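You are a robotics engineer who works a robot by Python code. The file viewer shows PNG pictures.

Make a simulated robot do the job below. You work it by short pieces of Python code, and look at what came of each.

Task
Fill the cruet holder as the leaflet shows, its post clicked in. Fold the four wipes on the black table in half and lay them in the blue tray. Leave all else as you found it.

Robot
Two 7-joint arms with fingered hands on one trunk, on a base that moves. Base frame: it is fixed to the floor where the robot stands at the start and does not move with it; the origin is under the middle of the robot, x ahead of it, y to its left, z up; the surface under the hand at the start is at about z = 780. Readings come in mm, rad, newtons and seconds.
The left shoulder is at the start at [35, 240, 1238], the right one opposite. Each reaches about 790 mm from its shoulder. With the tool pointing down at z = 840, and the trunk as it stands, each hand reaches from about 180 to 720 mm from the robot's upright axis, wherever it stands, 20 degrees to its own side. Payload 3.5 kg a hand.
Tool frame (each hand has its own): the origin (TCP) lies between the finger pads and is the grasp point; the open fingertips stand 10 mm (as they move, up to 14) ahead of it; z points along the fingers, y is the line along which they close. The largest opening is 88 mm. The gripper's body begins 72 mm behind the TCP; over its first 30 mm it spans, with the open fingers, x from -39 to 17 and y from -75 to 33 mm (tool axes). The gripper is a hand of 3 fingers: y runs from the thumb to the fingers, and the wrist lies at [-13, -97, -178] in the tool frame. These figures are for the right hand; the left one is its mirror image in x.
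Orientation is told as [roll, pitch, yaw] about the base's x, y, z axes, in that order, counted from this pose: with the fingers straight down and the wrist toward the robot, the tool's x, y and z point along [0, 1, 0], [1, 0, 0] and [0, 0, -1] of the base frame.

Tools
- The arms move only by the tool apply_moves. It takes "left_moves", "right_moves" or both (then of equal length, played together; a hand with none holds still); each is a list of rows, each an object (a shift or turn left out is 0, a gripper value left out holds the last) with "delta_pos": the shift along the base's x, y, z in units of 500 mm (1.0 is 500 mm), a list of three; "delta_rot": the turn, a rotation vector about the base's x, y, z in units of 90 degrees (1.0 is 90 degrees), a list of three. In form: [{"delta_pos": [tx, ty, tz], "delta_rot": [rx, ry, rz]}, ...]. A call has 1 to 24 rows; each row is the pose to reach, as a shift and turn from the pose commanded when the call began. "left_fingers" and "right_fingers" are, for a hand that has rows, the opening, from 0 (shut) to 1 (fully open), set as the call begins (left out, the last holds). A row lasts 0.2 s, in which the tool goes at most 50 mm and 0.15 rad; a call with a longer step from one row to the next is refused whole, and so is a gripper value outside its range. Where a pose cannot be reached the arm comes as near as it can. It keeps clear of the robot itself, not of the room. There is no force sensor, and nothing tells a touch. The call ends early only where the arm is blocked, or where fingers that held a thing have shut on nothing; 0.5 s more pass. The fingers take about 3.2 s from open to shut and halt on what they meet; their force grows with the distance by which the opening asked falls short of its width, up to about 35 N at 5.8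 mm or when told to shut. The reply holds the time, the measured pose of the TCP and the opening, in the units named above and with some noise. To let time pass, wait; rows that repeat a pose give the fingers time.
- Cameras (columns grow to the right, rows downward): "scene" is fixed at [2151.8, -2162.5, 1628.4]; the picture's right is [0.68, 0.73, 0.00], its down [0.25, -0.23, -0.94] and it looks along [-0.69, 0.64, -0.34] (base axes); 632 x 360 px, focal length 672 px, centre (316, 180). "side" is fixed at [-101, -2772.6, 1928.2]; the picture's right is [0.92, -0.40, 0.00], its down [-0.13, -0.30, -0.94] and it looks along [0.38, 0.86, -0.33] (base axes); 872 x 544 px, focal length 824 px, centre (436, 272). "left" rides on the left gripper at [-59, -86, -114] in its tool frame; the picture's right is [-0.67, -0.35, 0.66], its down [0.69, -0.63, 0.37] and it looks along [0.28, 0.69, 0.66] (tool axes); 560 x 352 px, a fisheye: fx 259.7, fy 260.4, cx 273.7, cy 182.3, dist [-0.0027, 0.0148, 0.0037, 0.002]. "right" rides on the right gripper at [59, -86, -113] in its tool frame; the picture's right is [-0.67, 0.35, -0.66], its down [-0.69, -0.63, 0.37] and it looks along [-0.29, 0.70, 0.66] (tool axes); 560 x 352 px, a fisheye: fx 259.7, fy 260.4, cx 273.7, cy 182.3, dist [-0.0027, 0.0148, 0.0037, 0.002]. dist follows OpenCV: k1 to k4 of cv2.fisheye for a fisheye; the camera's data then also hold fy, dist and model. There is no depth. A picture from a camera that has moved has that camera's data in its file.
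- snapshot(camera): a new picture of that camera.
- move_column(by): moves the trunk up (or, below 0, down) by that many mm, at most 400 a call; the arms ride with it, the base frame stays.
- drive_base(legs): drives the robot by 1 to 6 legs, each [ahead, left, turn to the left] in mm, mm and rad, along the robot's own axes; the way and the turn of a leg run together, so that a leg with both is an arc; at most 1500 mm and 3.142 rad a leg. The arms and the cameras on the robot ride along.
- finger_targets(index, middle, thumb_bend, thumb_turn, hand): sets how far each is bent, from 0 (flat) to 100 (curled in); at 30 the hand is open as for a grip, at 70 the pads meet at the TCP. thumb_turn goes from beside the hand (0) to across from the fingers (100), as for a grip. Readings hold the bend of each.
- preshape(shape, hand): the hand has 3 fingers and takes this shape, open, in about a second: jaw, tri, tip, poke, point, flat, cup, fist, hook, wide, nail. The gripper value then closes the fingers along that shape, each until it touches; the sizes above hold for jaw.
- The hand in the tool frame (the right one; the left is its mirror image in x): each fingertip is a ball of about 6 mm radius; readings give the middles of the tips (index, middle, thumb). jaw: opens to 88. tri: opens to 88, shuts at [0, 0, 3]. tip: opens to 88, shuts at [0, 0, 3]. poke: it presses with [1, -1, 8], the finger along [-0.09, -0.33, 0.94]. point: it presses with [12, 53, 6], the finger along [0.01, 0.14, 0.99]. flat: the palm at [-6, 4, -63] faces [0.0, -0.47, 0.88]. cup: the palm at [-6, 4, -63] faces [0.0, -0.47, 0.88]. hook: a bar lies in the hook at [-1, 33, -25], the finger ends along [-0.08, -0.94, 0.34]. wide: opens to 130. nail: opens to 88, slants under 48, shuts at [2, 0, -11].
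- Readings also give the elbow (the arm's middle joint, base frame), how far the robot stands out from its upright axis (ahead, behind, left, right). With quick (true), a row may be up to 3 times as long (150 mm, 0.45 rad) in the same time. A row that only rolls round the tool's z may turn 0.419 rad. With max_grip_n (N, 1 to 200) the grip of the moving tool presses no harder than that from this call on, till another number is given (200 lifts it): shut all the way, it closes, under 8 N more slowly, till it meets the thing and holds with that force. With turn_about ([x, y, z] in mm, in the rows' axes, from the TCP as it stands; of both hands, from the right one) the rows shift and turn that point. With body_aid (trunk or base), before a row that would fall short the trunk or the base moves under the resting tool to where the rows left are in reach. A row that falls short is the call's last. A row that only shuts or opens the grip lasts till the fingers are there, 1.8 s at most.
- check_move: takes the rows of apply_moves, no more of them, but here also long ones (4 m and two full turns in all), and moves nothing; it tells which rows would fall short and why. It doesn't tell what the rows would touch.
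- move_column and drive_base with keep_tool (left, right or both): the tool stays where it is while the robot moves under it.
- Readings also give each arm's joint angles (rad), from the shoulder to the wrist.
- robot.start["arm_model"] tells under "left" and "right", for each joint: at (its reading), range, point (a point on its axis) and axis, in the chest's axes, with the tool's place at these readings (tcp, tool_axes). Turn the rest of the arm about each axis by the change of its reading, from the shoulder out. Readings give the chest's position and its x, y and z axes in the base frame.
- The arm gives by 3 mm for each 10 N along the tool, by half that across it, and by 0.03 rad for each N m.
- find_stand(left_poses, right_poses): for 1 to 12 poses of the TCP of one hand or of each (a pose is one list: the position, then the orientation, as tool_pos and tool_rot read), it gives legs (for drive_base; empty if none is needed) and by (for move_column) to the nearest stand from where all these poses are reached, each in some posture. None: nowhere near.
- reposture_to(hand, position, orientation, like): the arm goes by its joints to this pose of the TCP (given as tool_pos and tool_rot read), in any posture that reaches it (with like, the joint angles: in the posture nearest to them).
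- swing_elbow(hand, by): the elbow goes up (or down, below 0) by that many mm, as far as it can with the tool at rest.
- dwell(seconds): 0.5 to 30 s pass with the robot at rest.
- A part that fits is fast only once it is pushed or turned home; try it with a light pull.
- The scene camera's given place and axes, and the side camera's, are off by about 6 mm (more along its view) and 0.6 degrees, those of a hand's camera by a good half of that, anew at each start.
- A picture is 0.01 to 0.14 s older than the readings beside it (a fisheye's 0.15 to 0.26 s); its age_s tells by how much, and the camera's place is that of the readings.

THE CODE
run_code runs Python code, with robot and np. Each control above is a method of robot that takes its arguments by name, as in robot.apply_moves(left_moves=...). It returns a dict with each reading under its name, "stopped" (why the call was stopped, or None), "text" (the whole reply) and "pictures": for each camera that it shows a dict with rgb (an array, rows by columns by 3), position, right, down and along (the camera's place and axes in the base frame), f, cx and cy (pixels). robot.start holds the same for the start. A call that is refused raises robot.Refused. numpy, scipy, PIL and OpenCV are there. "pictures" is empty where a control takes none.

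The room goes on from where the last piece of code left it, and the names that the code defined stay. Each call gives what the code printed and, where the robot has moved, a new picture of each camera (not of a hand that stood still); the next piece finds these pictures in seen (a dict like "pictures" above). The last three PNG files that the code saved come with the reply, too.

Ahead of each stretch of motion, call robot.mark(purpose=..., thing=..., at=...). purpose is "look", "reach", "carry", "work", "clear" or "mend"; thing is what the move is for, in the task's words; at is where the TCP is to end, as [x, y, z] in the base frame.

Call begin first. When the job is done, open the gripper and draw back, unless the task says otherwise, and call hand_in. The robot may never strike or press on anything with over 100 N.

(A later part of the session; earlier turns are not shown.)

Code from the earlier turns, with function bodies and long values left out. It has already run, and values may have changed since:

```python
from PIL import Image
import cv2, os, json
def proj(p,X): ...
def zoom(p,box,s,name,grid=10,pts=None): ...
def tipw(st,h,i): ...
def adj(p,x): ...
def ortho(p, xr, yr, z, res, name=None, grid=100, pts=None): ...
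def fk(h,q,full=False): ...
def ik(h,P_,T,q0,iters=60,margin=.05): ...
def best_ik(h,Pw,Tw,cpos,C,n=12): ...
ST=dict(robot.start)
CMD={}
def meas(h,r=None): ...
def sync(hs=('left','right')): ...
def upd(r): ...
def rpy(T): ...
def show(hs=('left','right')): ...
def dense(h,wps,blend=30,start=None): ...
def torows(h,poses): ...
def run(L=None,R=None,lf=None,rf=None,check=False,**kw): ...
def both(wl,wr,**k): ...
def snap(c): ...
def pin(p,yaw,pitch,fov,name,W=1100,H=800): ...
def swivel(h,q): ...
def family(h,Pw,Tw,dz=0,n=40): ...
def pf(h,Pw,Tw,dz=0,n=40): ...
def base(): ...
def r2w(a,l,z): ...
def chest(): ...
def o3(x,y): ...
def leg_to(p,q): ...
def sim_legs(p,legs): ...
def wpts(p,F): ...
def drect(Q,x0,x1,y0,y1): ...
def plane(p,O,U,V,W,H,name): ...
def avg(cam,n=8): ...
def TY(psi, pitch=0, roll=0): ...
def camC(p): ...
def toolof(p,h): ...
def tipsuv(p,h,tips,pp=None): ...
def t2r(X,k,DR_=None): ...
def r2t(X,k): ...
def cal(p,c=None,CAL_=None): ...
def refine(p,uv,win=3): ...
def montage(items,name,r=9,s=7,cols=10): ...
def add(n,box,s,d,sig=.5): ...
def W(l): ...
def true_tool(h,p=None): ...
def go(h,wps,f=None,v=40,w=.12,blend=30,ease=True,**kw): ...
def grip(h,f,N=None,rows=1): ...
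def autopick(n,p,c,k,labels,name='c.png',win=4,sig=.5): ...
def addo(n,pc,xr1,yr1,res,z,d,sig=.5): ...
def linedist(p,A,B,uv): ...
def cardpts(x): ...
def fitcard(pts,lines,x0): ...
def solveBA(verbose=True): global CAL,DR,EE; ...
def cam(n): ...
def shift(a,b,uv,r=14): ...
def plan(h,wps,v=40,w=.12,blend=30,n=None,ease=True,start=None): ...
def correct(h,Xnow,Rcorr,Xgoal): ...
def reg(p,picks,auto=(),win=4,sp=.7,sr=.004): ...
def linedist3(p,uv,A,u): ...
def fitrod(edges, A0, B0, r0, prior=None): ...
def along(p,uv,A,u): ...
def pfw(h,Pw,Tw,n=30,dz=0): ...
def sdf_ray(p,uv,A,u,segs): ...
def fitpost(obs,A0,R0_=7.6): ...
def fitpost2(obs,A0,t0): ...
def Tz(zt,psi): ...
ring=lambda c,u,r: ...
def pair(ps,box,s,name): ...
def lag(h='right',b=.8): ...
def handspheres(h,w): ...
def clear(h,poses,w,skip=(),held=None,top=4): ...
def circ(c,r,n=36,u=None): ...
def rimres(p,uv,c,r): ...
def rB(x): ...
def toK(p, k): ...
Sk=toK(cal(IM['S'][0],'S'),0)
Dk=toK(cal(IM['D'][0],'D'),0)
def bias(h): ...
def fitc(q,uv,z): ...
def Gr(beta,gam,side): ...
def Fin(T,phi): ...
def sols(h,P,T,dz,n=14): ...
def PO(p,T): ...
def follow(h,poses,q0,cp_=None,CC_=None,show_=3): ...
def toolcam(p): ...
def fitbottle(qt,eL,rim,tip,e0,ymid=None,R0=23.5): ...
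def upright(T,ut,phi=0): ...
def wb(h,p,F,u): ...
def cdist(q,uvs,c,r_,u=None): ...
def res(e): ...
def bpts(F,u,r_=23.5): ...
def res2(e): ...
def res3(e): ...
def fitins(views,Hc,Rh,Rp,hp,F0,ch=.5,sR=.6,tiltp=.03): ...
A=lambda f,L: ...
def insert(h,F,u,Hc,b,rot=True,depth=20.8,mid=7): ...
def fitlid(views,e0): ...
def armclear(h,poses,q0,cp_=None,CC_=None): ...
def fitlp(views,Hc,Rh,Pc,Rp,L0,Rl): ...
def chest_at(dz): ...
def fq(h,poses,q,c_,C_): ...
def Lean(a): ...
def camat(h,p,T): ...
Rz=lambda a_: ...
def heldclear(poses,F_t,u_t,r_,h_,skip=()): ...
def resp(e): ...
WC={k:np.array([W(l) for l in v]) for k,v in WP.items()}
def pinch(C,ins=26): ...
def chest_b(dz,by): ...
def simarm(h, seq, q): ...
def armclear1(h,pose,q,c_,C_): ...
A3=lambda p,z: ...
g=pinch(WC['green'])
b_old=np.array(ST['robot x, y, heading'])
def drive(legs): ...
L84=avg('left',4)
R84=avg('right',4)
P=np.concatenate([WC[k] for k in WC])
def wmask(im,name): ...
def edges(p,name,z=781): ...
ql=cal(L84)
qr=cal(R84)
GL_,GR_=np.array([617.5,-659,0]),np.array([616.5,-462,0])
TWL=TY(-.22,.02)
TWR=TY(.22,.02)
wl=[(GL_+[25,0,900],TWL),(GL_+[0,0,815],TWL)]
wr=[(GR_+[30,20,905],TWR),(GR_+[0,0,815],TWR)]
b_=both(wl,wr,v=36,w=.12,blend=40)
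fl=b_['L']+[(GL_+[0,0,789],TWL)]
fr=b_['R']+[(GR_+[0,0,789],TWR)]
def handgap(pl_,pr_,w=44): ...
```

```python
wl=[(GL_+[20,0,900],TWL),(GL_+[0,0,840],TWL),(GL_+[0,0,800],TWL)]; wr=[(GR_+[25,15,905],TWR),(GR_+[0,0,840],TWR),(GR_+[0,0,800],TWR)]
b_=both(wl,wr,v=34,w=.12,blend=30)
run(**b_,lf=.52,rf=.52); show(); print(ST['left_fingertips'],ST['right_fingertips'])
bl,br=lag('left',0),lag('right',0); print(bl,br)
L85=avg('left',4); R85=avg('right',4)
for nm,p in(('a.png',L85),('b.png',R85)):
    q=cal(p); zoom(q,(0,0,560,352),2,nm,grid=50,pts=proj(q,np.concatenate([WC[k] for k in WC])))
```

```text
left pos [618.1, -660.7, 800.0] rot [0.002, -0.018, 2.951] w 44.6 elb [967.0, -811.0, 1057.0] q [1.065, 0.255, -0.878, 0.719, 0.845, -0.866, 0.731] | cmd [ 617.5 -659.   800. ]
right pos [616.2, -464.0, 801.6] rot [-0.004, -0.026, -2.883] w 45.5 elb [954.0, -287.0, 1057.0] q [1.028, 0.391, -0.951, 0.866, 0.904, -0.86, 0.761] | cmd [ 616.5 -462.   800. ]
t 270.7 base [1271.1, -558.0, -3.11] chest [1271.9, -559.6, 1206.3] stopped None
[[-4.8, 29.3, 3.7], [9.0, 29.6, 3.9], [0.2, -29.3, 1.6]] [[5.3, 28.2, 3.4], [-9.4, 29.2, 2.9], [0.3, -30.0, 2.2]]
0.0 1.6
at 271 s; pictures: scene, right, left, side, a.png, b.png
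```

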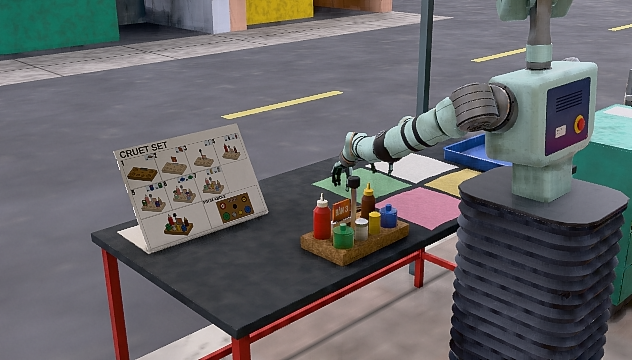

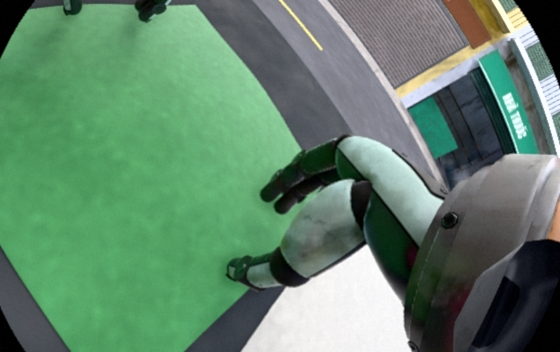

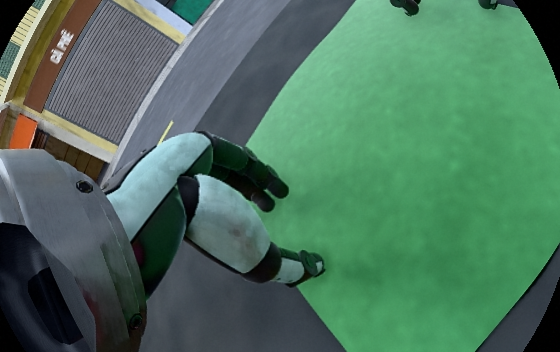

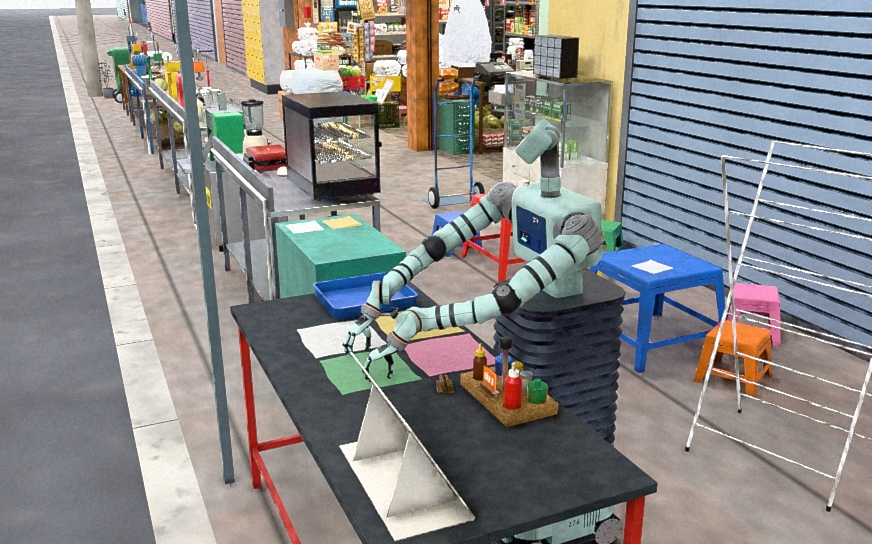

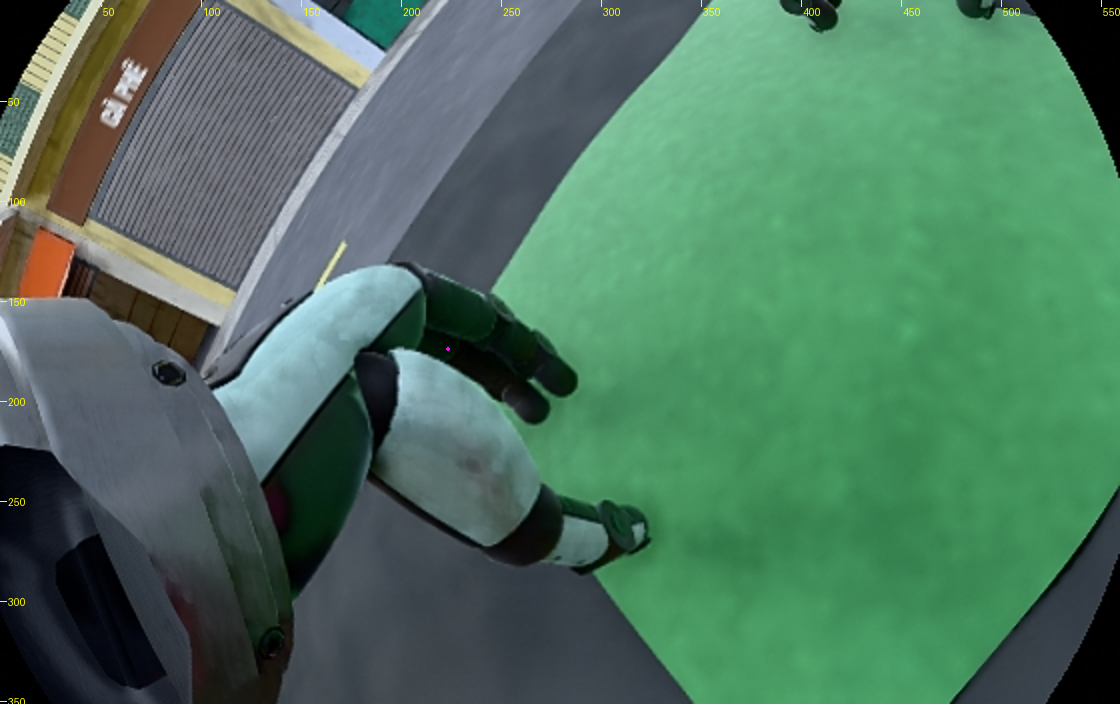

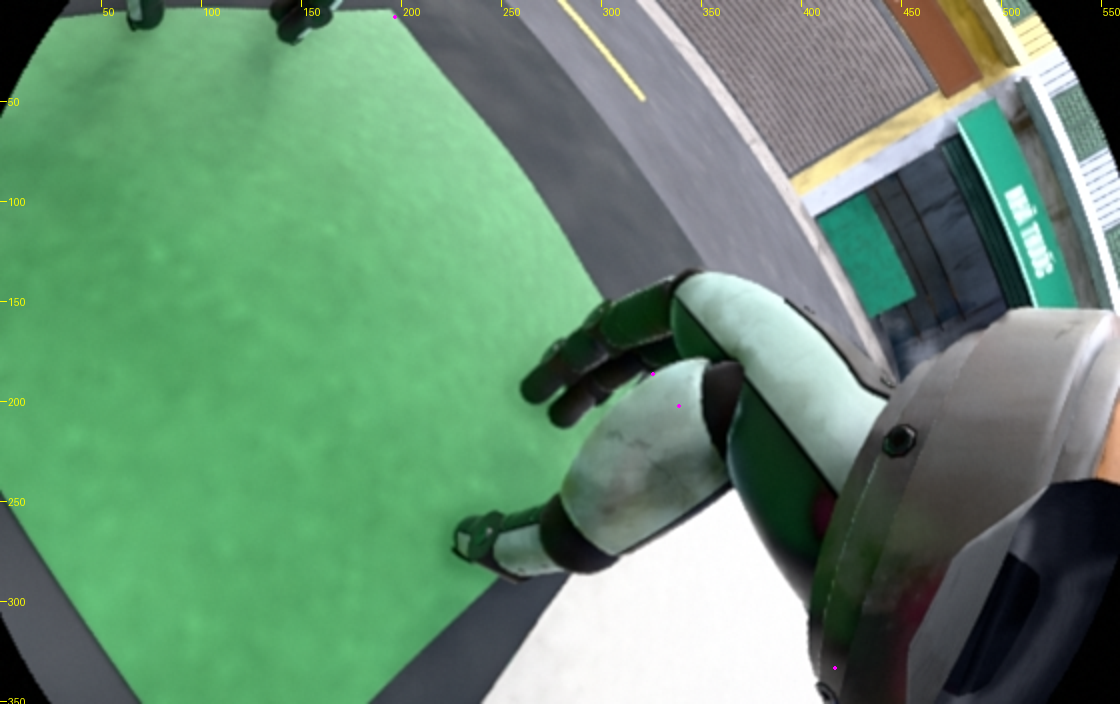

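```python
edges(cal(L85),'green'); edges(cal(R85),'green')
b_=both([(GL_+[0,0,789],TWL)],[(GR_+[0,0,787.5],TWR)],v=4)
run(**b_); show(); print('lag',lag('left',bl),lag('right',br),ST['left_fingertips'],ST['right_fingertips'])
```

```text
green y, far, near, mid, len
 [[-660.   567.   716.   641.5  150. ]
 [-610.   492.   737.   614.5  246. ]
 [-560.   486.   727.   606.5  242. ]
 [-510.   490.   708.   599.   219. ]
 [-460.   492.   677.   584.5  186. ]] 
  sides at mid -677.0 -438.0
green y, far, near, mid, len
 [[-660.   498.   690.   594.   193. ]
 [-610.   492.   708.   600.   217. ]
 [-560.   487.   724.   605.5  238. ]
 [-510.   490.   736.   613.   247. ]
 [-460.   574.   715.   644.5  142. ]] 
  sides at mid -686.0 -431.0
left pos [618.1, -660.9, 790.1] rot [0.002, -0.016, 2.951] w 44.9 elb [967.0, -802.0, 1057.0] q [1.073, 0.223, -0.881, 0.642, 0.848, -0.815, 0.686] | cmd [ 617.5 -659.   789. ]
right pos [616.5, -464.1, 790.6] rot [-0.003, -0.023, -2.883] w 45.5 elb [955.0, -295.0, 1054.0] q [1.028, 0.363, -0.955, 0.803, 0.902, -0.819, 0.724] | cmd [ 616.5 -462.   787.5]
t 272.1 base [1271.1, -557.9, -3.11] chest [1273.1, -559.6, 1206.4] stopped None
lag 1.1 1.5 [[-4.8, 29.3, 3.7], [9.0, 29.6, 3.9], [0.2, -29.3, 1.6]] [[5.3, 28.2, 3.4], [-9.4, 29.2, 2.9], [-0.5, -29.6, 1.6]]
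at 272 s; pictures: scene, right, left, side
```

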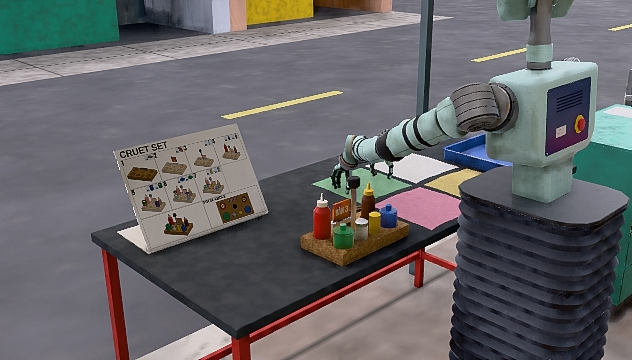

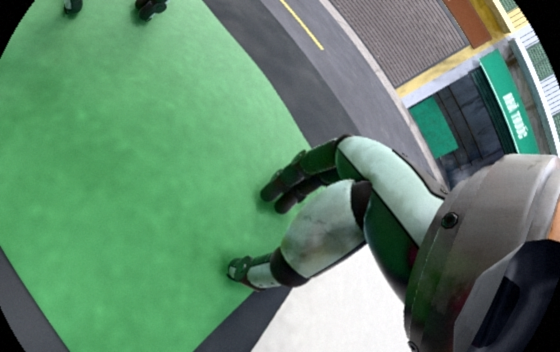

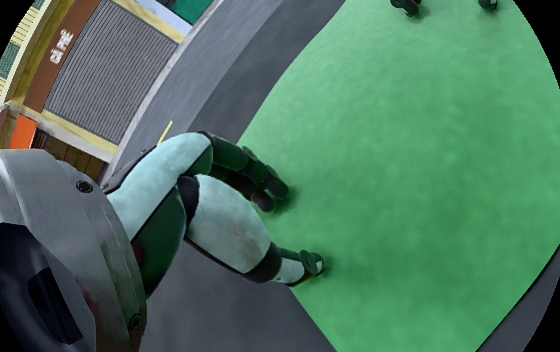

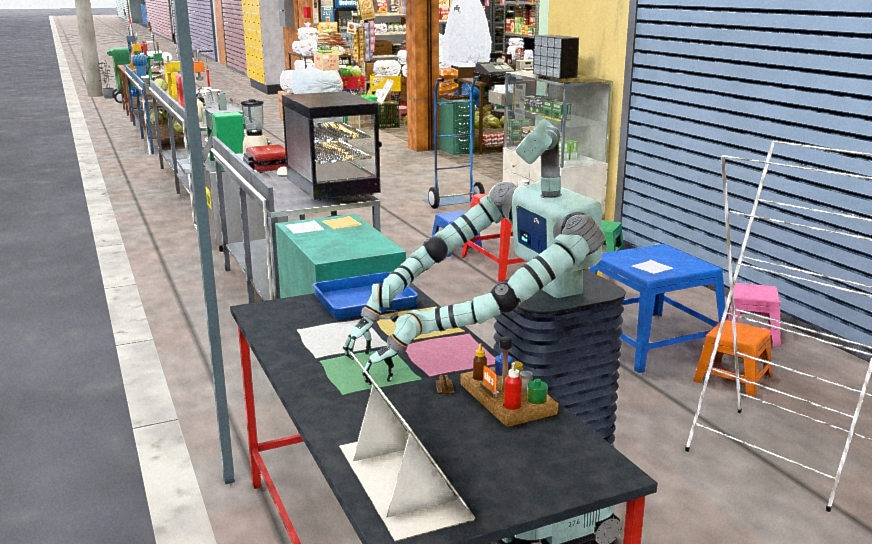

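```python
TWL=TY(-.22,.033); TWR=TY(.22,.033)
robot.mark(purpose='work',thing='green wipe',at=[617,-560,940])
run(L=[(GL_+[0,0,788.4],TWL)]*2,R=[(GR_+[0,0,787.2],TWR)]*2+[],lf=.52,rf=.52) if False else None
r=run(L=[(GL_+[0,0,788.4],TWL)]*10,R=[(GR_+[0,0,787.2],TWR)]*10,lf=0,rf=0,max_grip_n=12)
show(); print('lag',lag('left',bl),lag('right',br),ST['left_fingertips'],ST['right_fingertips'],ST['left_bend'],ST['right_bend'])
L86=avg('left',3); R86=avg('right',3); D86=avg('side',4)
zoom(L86,(200,0,560,352),2.6,'a.png',grid=20); zoom(R86,(0,0,360,352),2.6,'b.png',grid=20); zoom(D86,(305,325,435,400),8,'c.png')
```

```text
left pos [619.0, -660.0, 790.6] rot [0.0, -0.03, 2.951] w 10.8 elb [968.0, -805.0, 1055.0] q [1.063, 0.232, -0.885, 0.667, 0.827, -0.808, 0.707] | cmd [ 617.5 -659.   788.4]
right pos [617.0, -464.1, 790.8] rot [-0.007, -0.031, -2.89] w 11.3 elb [955.0, -295.0, 1053.0] q [1.025, 0.363, -0.956, 0.81, 0.881, -0.817, 0.747] | cmd [ 616.5 -462.   787.2]
t 274.6 base [1271.1, -558.0, -3.11] chest [1274.0, -559.6, 1206.3] stopped None
lag 2.2 2.0 [[-5.1, -1.3, 1.9], [9.0, 0.5, 3.0], [1.3, -28.1, 3.3]] [[5.1, -1.5, 2.5], [-8.8, 0.1, 3.0], [-1.1, -29.1, 1.5]] [72.0, 72.0, 55.0, 100.0] [72.0, 72.0, 57.0, 100.0]
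at 275 s; pictures: scene, right, left, side, a.png, b.png, c.png
```

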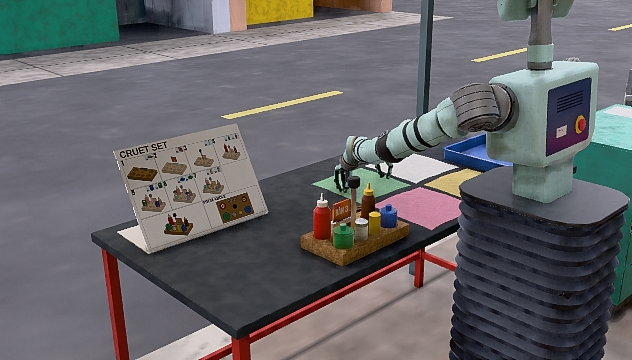

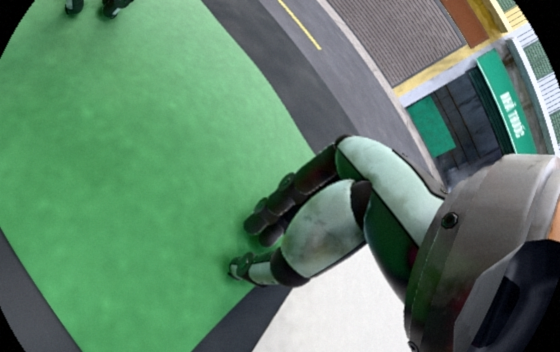

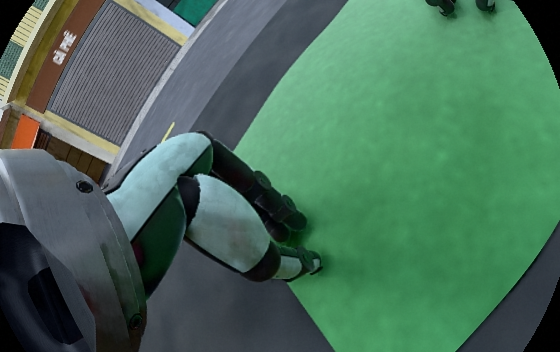

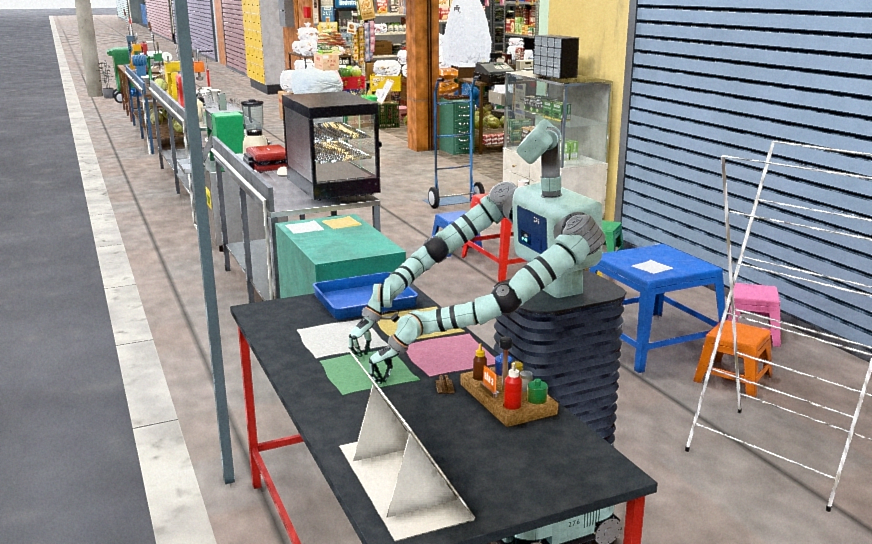

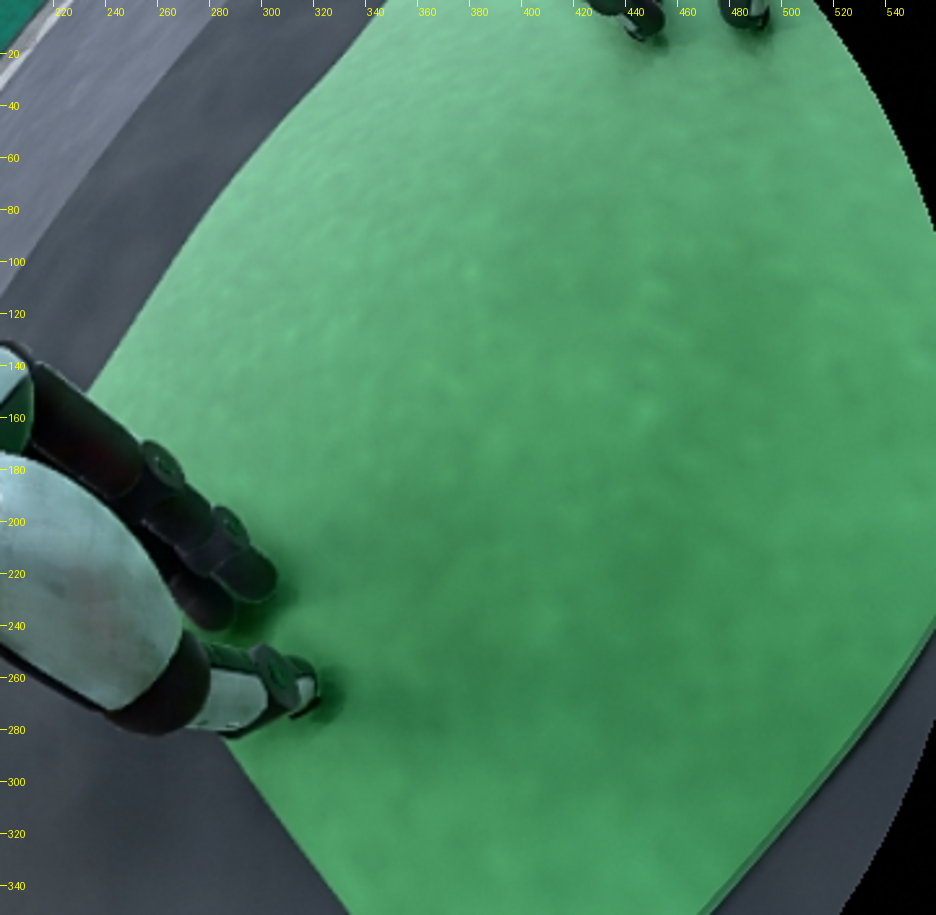

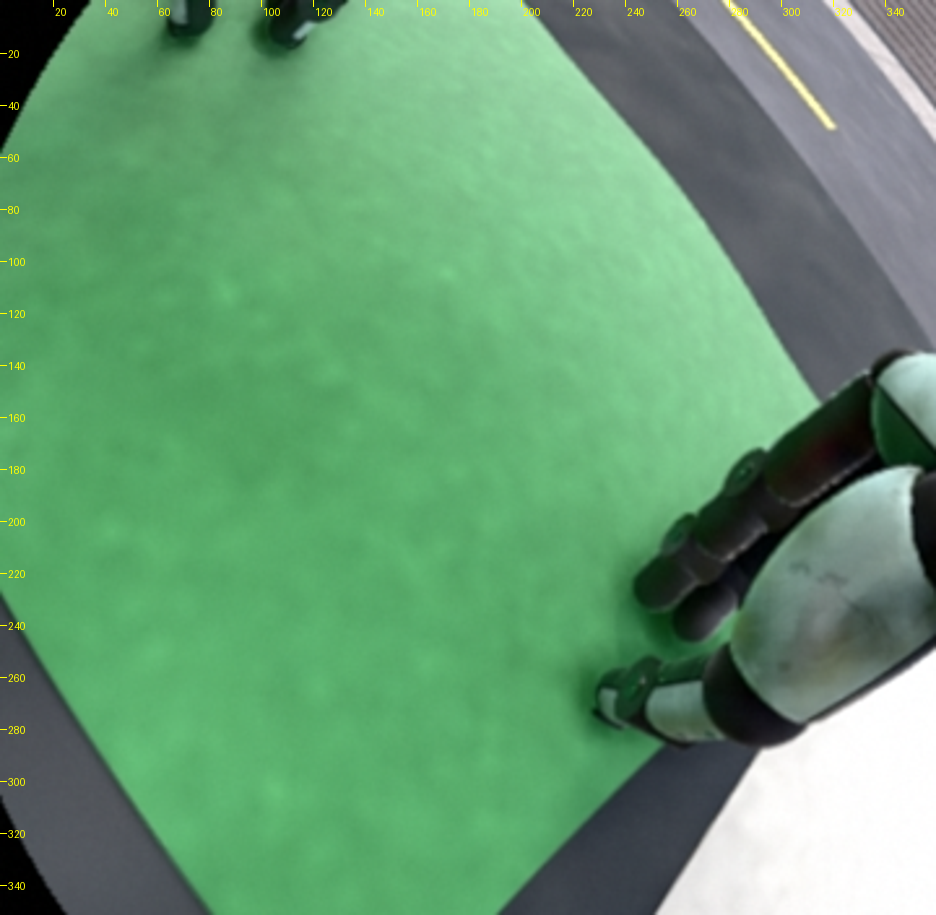

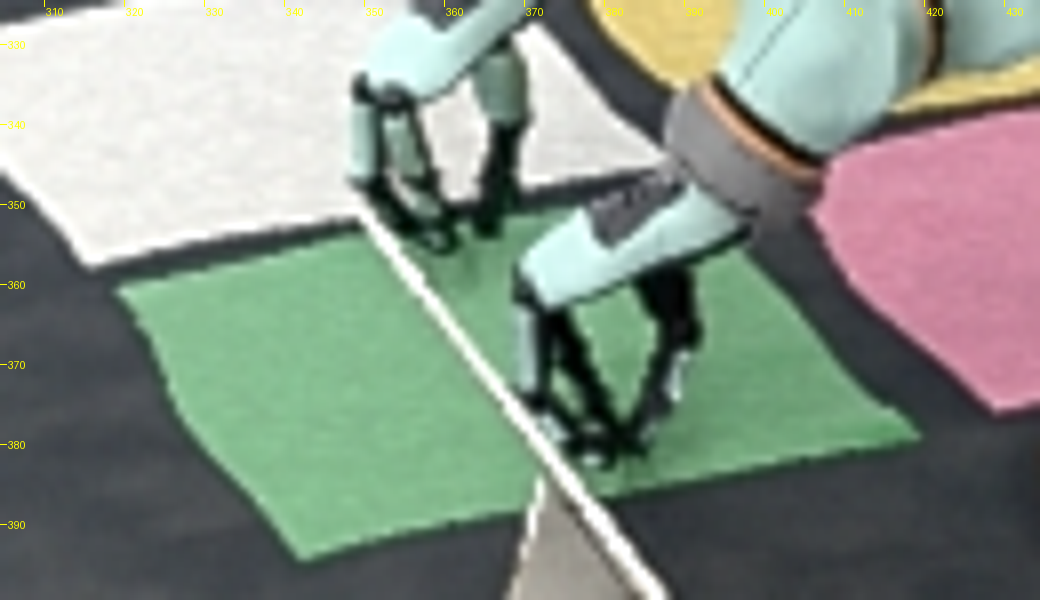

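```python
robot.mark(purpose='mend',thing='green wipe',at=[615,-560,789])
TWL=TY(-.22,-.005); TWR=TY(.22,-.005)
GL_=GL_+[-1.5,0,0]; GR_=GR_+[-1.5,0,0]
run(L=[(GL_+[0,0,794],TWL)]*5,R=[(GR_+[0,0,792.5],TWR)]*5,lf=.56,rf=.56)
bl,br=lag('left',0),lag('right',0); print(bl,br,ST['left_width'],ST['right_width'])
run(L=[(GL_+[0,0,z],TWL) for z in(791,789.2,789.2)],R=[(GR_+[0,0,z],TWR) for z in(789.5,787.8,787.8)])
show(); print('lag',lag('left',bl),lag('right',br),ST['left_fingertips'],ST['right_fingertips'])
L87=avg('left',6); R87=avg('right',6)
pair([L87,L86],(235,165,345,295),5,'a.png'); pair([R87,R86],(205,170,315,300),5,'b.png')
```

```text
-0.1 1.2 48.8 48.3
left pos [616.2, -660.5, 790.2] rot [0.004, 0.002, 2.951] w 48.5 elb [964.0, -794.0, 1062.0] q [1.093, 0.204, -0.874, 0.592, 0.878, -0.815, 0.648] | cmd [ 616.  -659.   789.2]
right pos [614.6, -463.8, 790.3] rot [-0.005, 0.002, -2.89] w 48.3 elb [952.0, -303.0, 1058.0] q [1.047, 0.344, -0.949, 0.756, 0.937, -0.834, 0.698] | cmd [ 615.  -462.   787.8]
t 276.7 base [1271.2, -557.9, -3.11] chest [1272.5, -559.5, 1206.4] stopped None
lag 1.1 1.3 [[-5.4, 30.4, 3.4], [8.5, 30.2, 3.2], [-0.2, -32.3, 3.6]] [[4.2, 31.3, 4.3], [-10.4, 31.9, 3.5], [0.3, -31.4, 2.2]]
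at 277 s; pictures: scene, right, left, side, a.png, b.png
```

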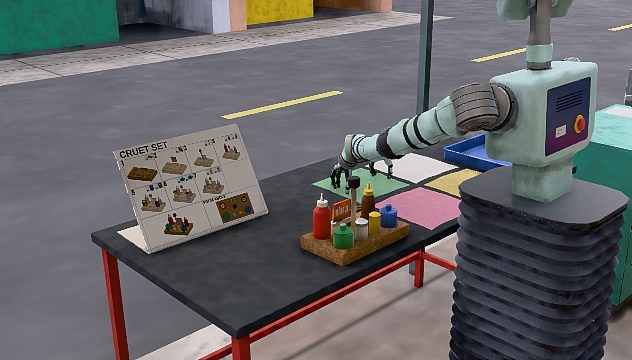

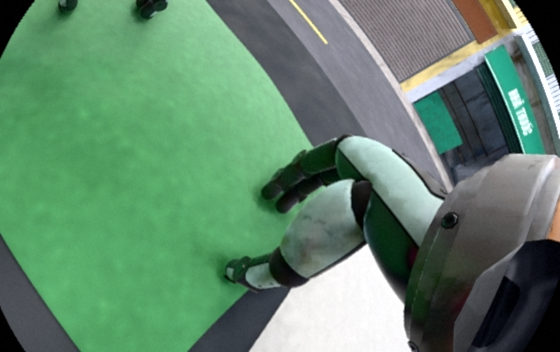

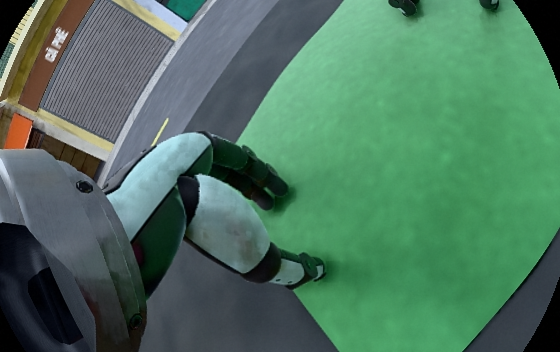

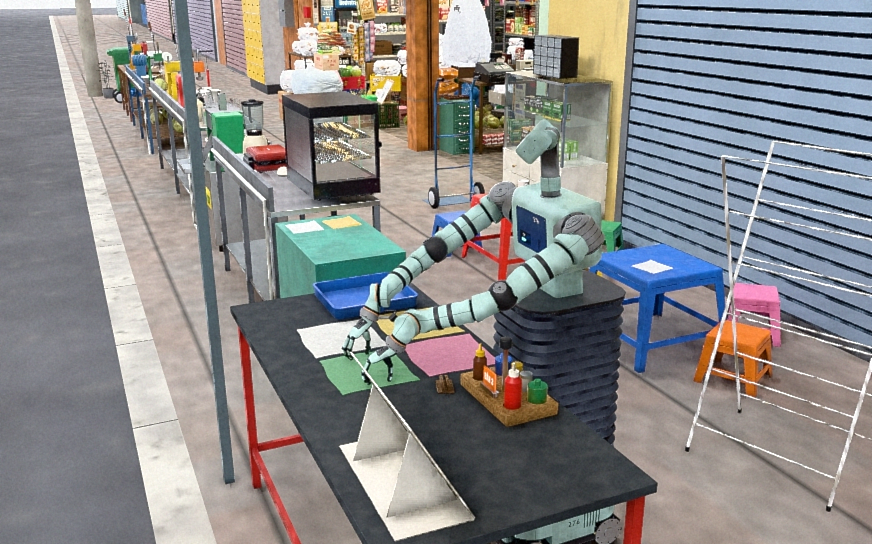

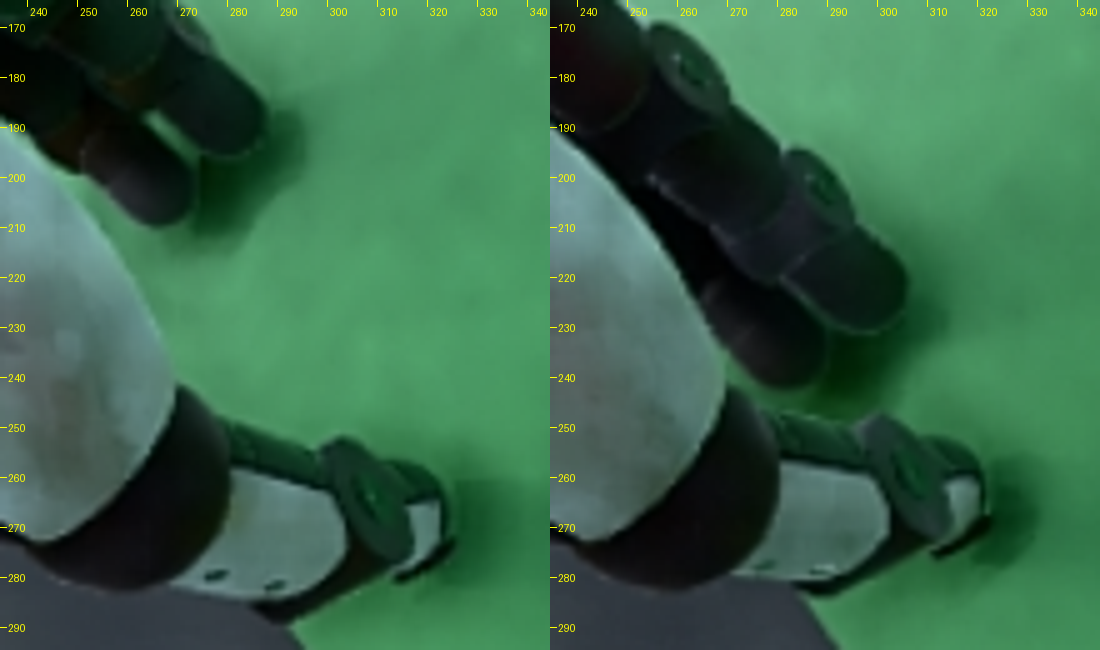

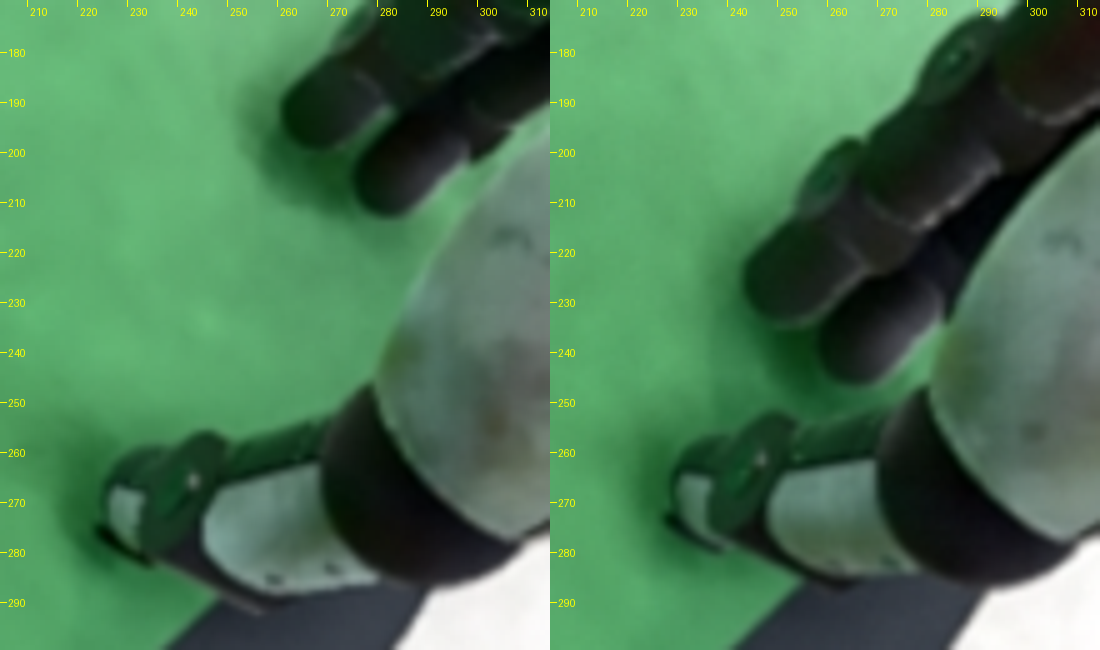

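```python
robot.mark(purpose='work',thing='green wipe',at=[615,-560,940])
r=run(L=[CMD['left']]*10,R=[CMD['right']]*10,lf=0,rf=0,max_grip_n=200)
show(); print('lag',lag('left',bl),lag('right',br),ST['left_fingertips'],ST['right_fingertips'],ST['left_bend'],ST['right_bend'])
L88=avg('left',3); R88=avg('right',3); D88=avg('side',4)
zoom(L88,(200,0,560,352),2.6,'a.png',grid=20); zoom(R88,(0,0,360,352),2.6,'b.png',grid=20); zoom(D88,(305,325,435,400),8,'c.png')
```

```text
left pos [616.3, -660.7, 789.2] rot [0.004, 0.003, 2.951] w 0.0 elb [964.0, -793.0, 1062.0] q [1.094, 0.201, -0.874, 0.583, 0.88, -0.812, 0.642] | cmd [ 616.  -659.   789.2]
right pos [614.3, -464.3, 790.7] rot [-0.007, 0.002, -2.89] w 0.9 elb [951.0, -303.0, 1058.0] q [1.051, 0.342, -0.949, 0.752, 0.941, -0.836, 0.695] | cmd [ 615.  -462.   787.8]
t 281.2 base [1271.2, -558.0, -3.11] chest [1272.5, -559.8, 1206.3] stopped None
lag 0.1 1.7 [[-5.7, -1.6, 3.3], [9.0, -0.4, 2.8], [0.2, 5.3, 1.3]] [[5.3, 10.5, 1.7], [-9.9, 0.9, 4.1], [3.2, -1.0, 0.2]] [71.0, 72.0, 70.0, 100.0] [69.0, 71.0, 70.0, 100.0]
at 282 s; pictures: scene, right, left, side, a.png, b.png, c.png
```

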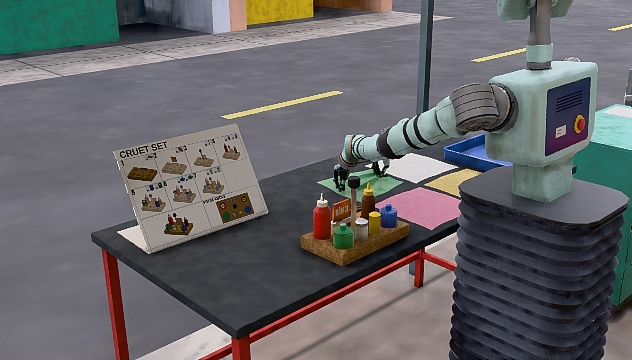

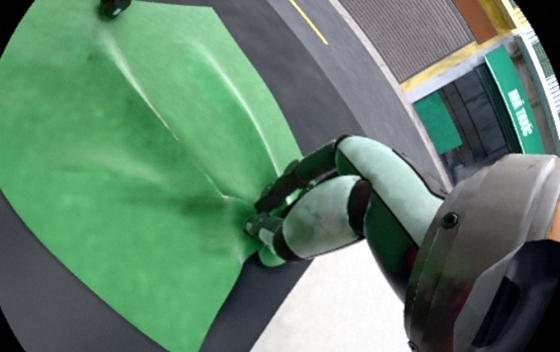

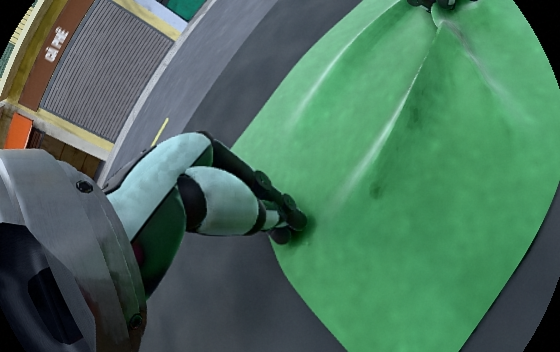

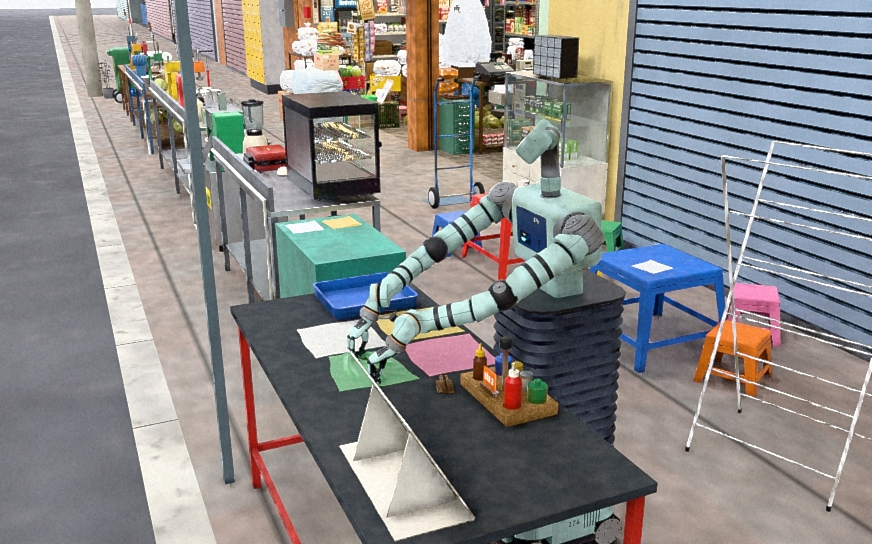

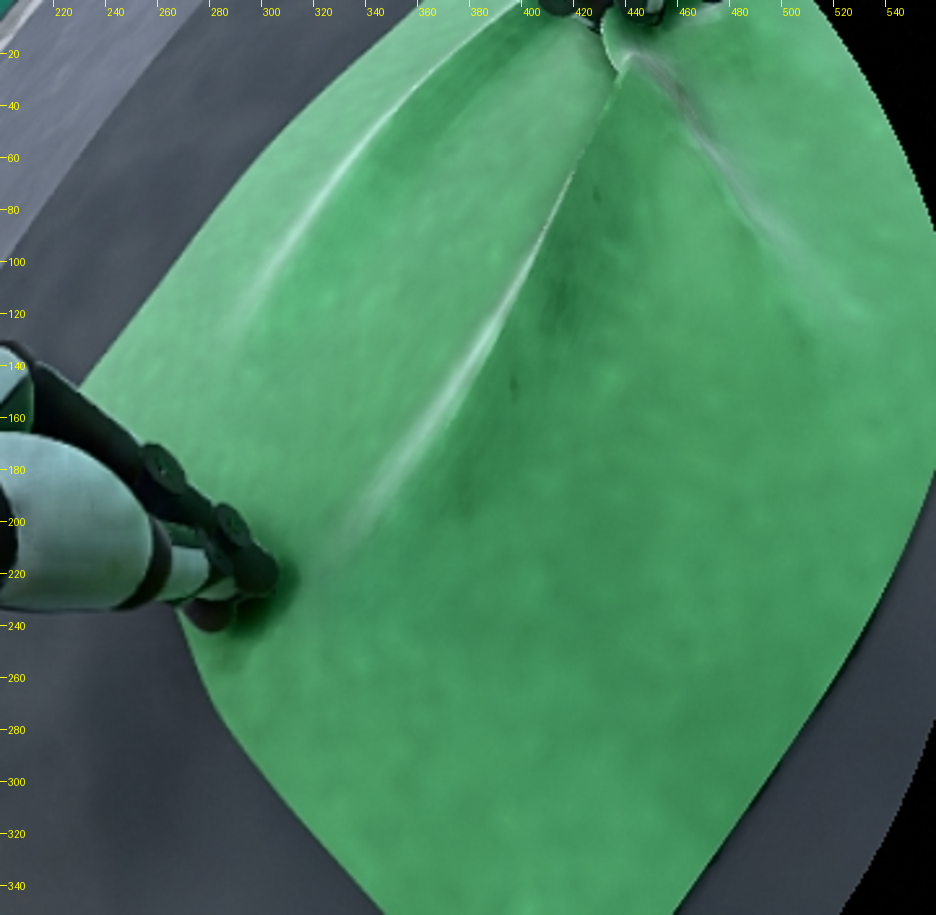

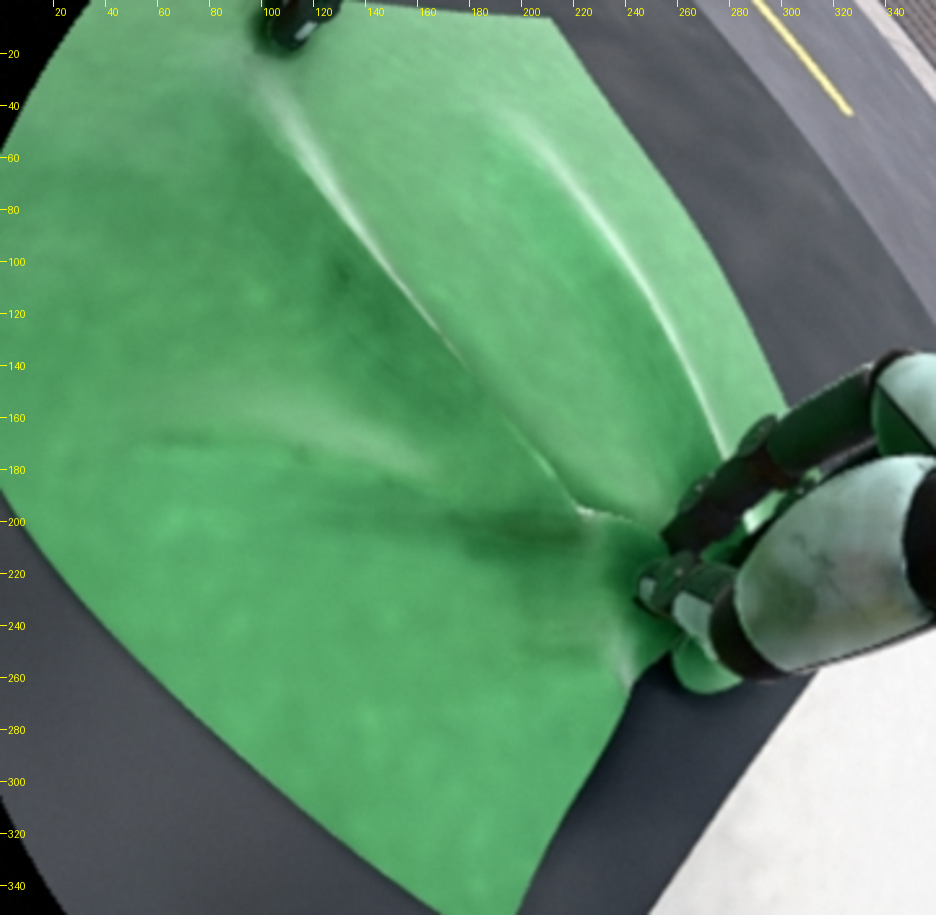

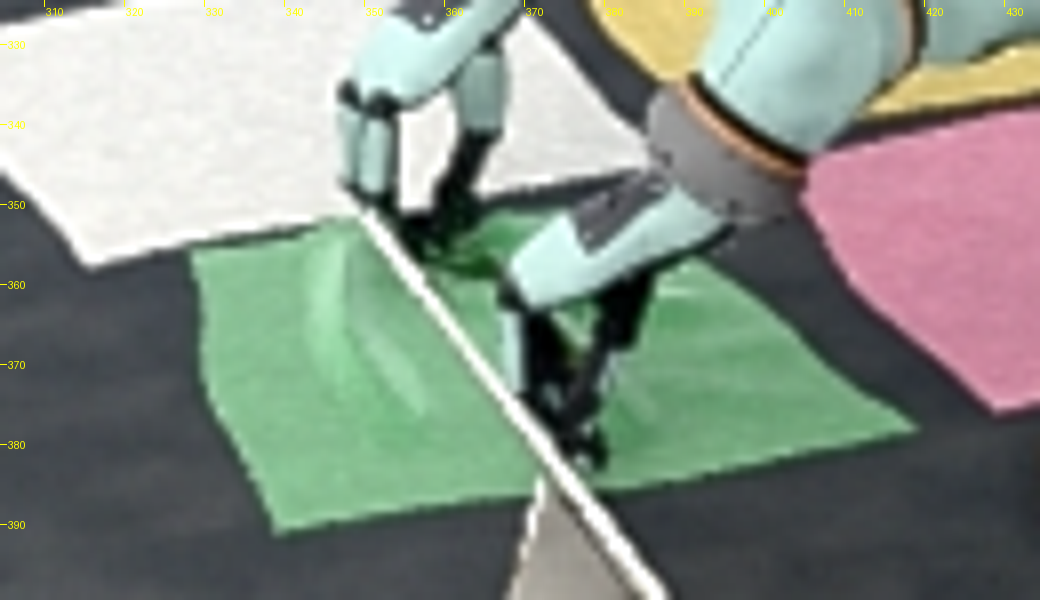

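```python
qd=dict(Dk); qd['rgb']=D88['rgb']; S88=avg('scene',6); qs=dict(Sk); qs['rgb']=S88['rgb']
ims=[]
for q in(cal(L88),cal(R88),qd,qs):
    ortho(q,(460,780),(-720,-400),782,.6,'t.png',grid=50,pts=np.r_[WC['green'],[GL_,GR_]]); ims.append(Image.open('t.png').copy())
M=Image.new('RGB',(ims[0].width*2,ims[0].height*2))
for i,im in enumerate(ims): M.paste(im,((i%2)*im.width,(i//2)*im.height))
M.save('a.png'); zoom(R88,(200,150,330,290),7,'b.png'); zoom(L88,(370,0,500,80),8,'c.png')
```

```text
at 284 s; pictures: a.png, b.png, c.png
```

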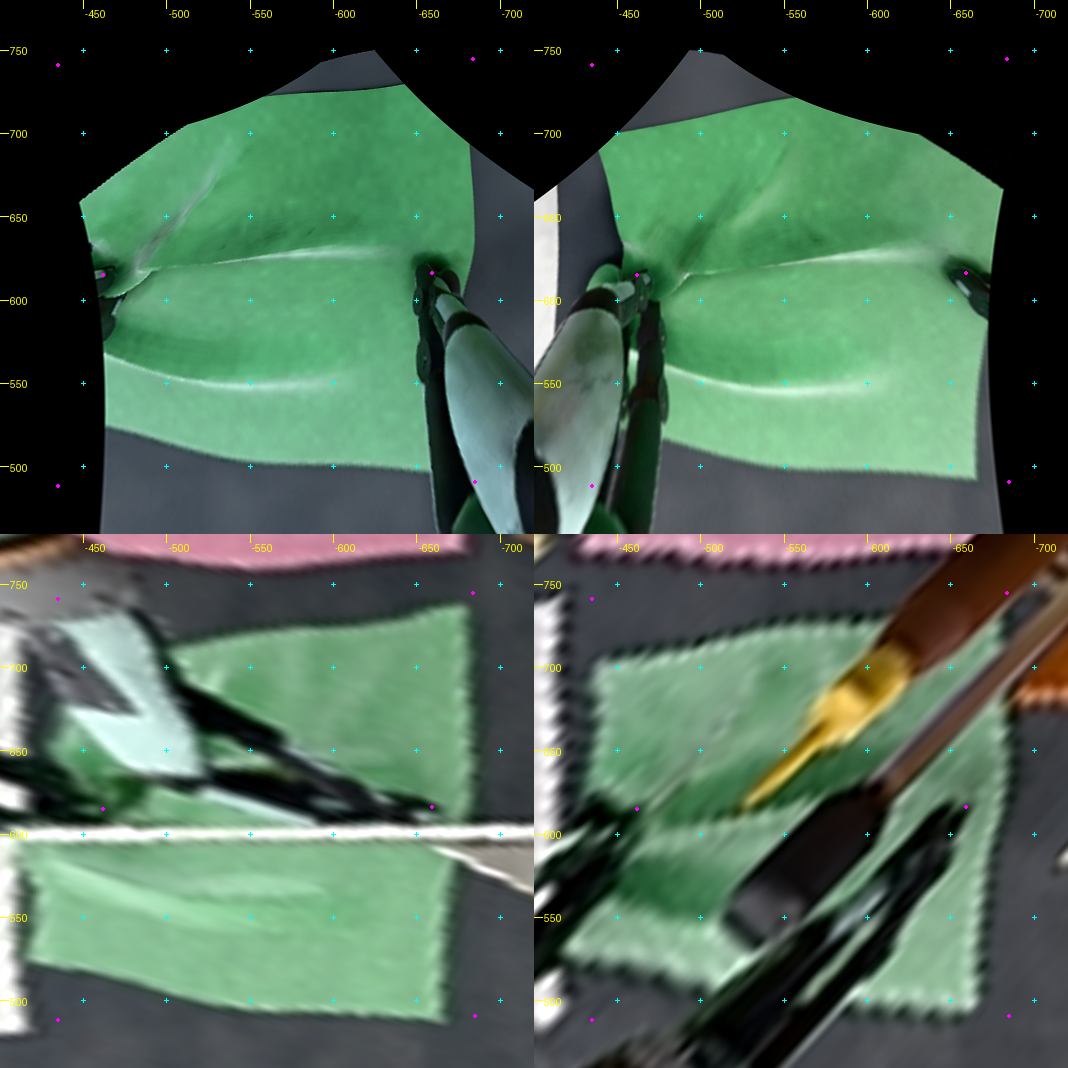

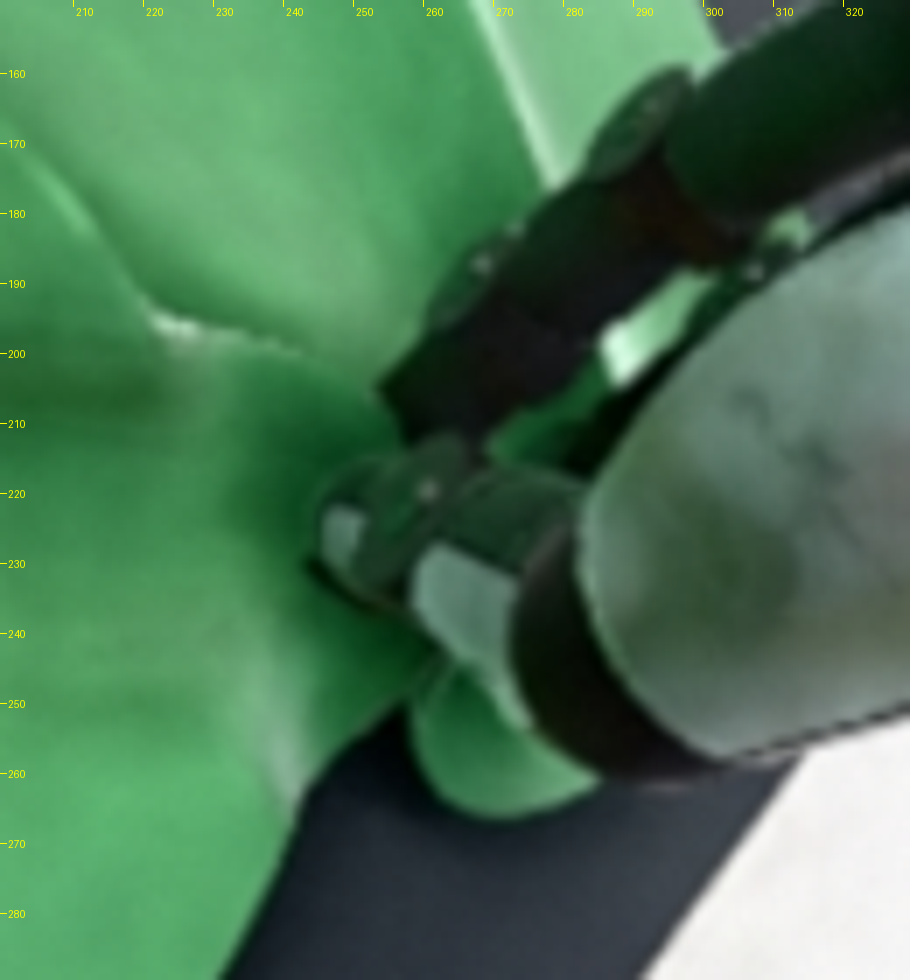

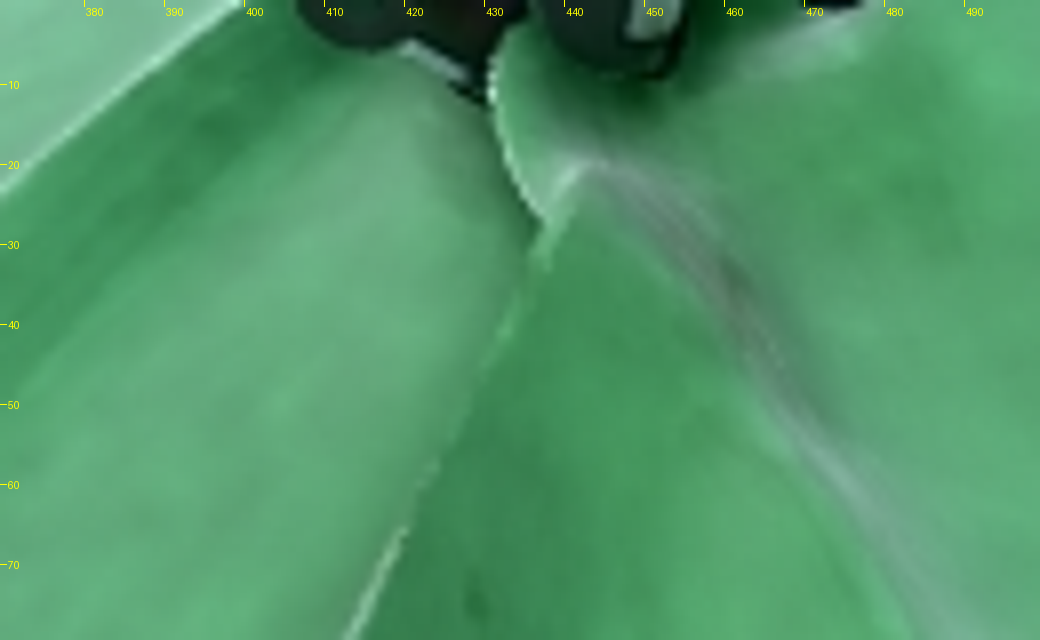

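```python
import inspect
pl=avg('left',3); pr=avg('right',3); ps=avg('side',4); pc=avg('scene',4)
im=np.concatenate([pl['rgb'],pr['rgb']],1)
Image.fromarray(im).resize((im.shape[1]*3//2,im.shape[0]*3//2),Image.LANCZOS).save('h.png')
Image.fromarray(ps['rgb']).resize((872*3//2,544*3//2),Image.LANCZOS).save('s.png')
Image.fromarray(pc['rgb']).resize((632*2,720),Image.LANCZOS).save('c.png')
```

```text
at 284 s; pictures: h.png, s.png, c.png
```

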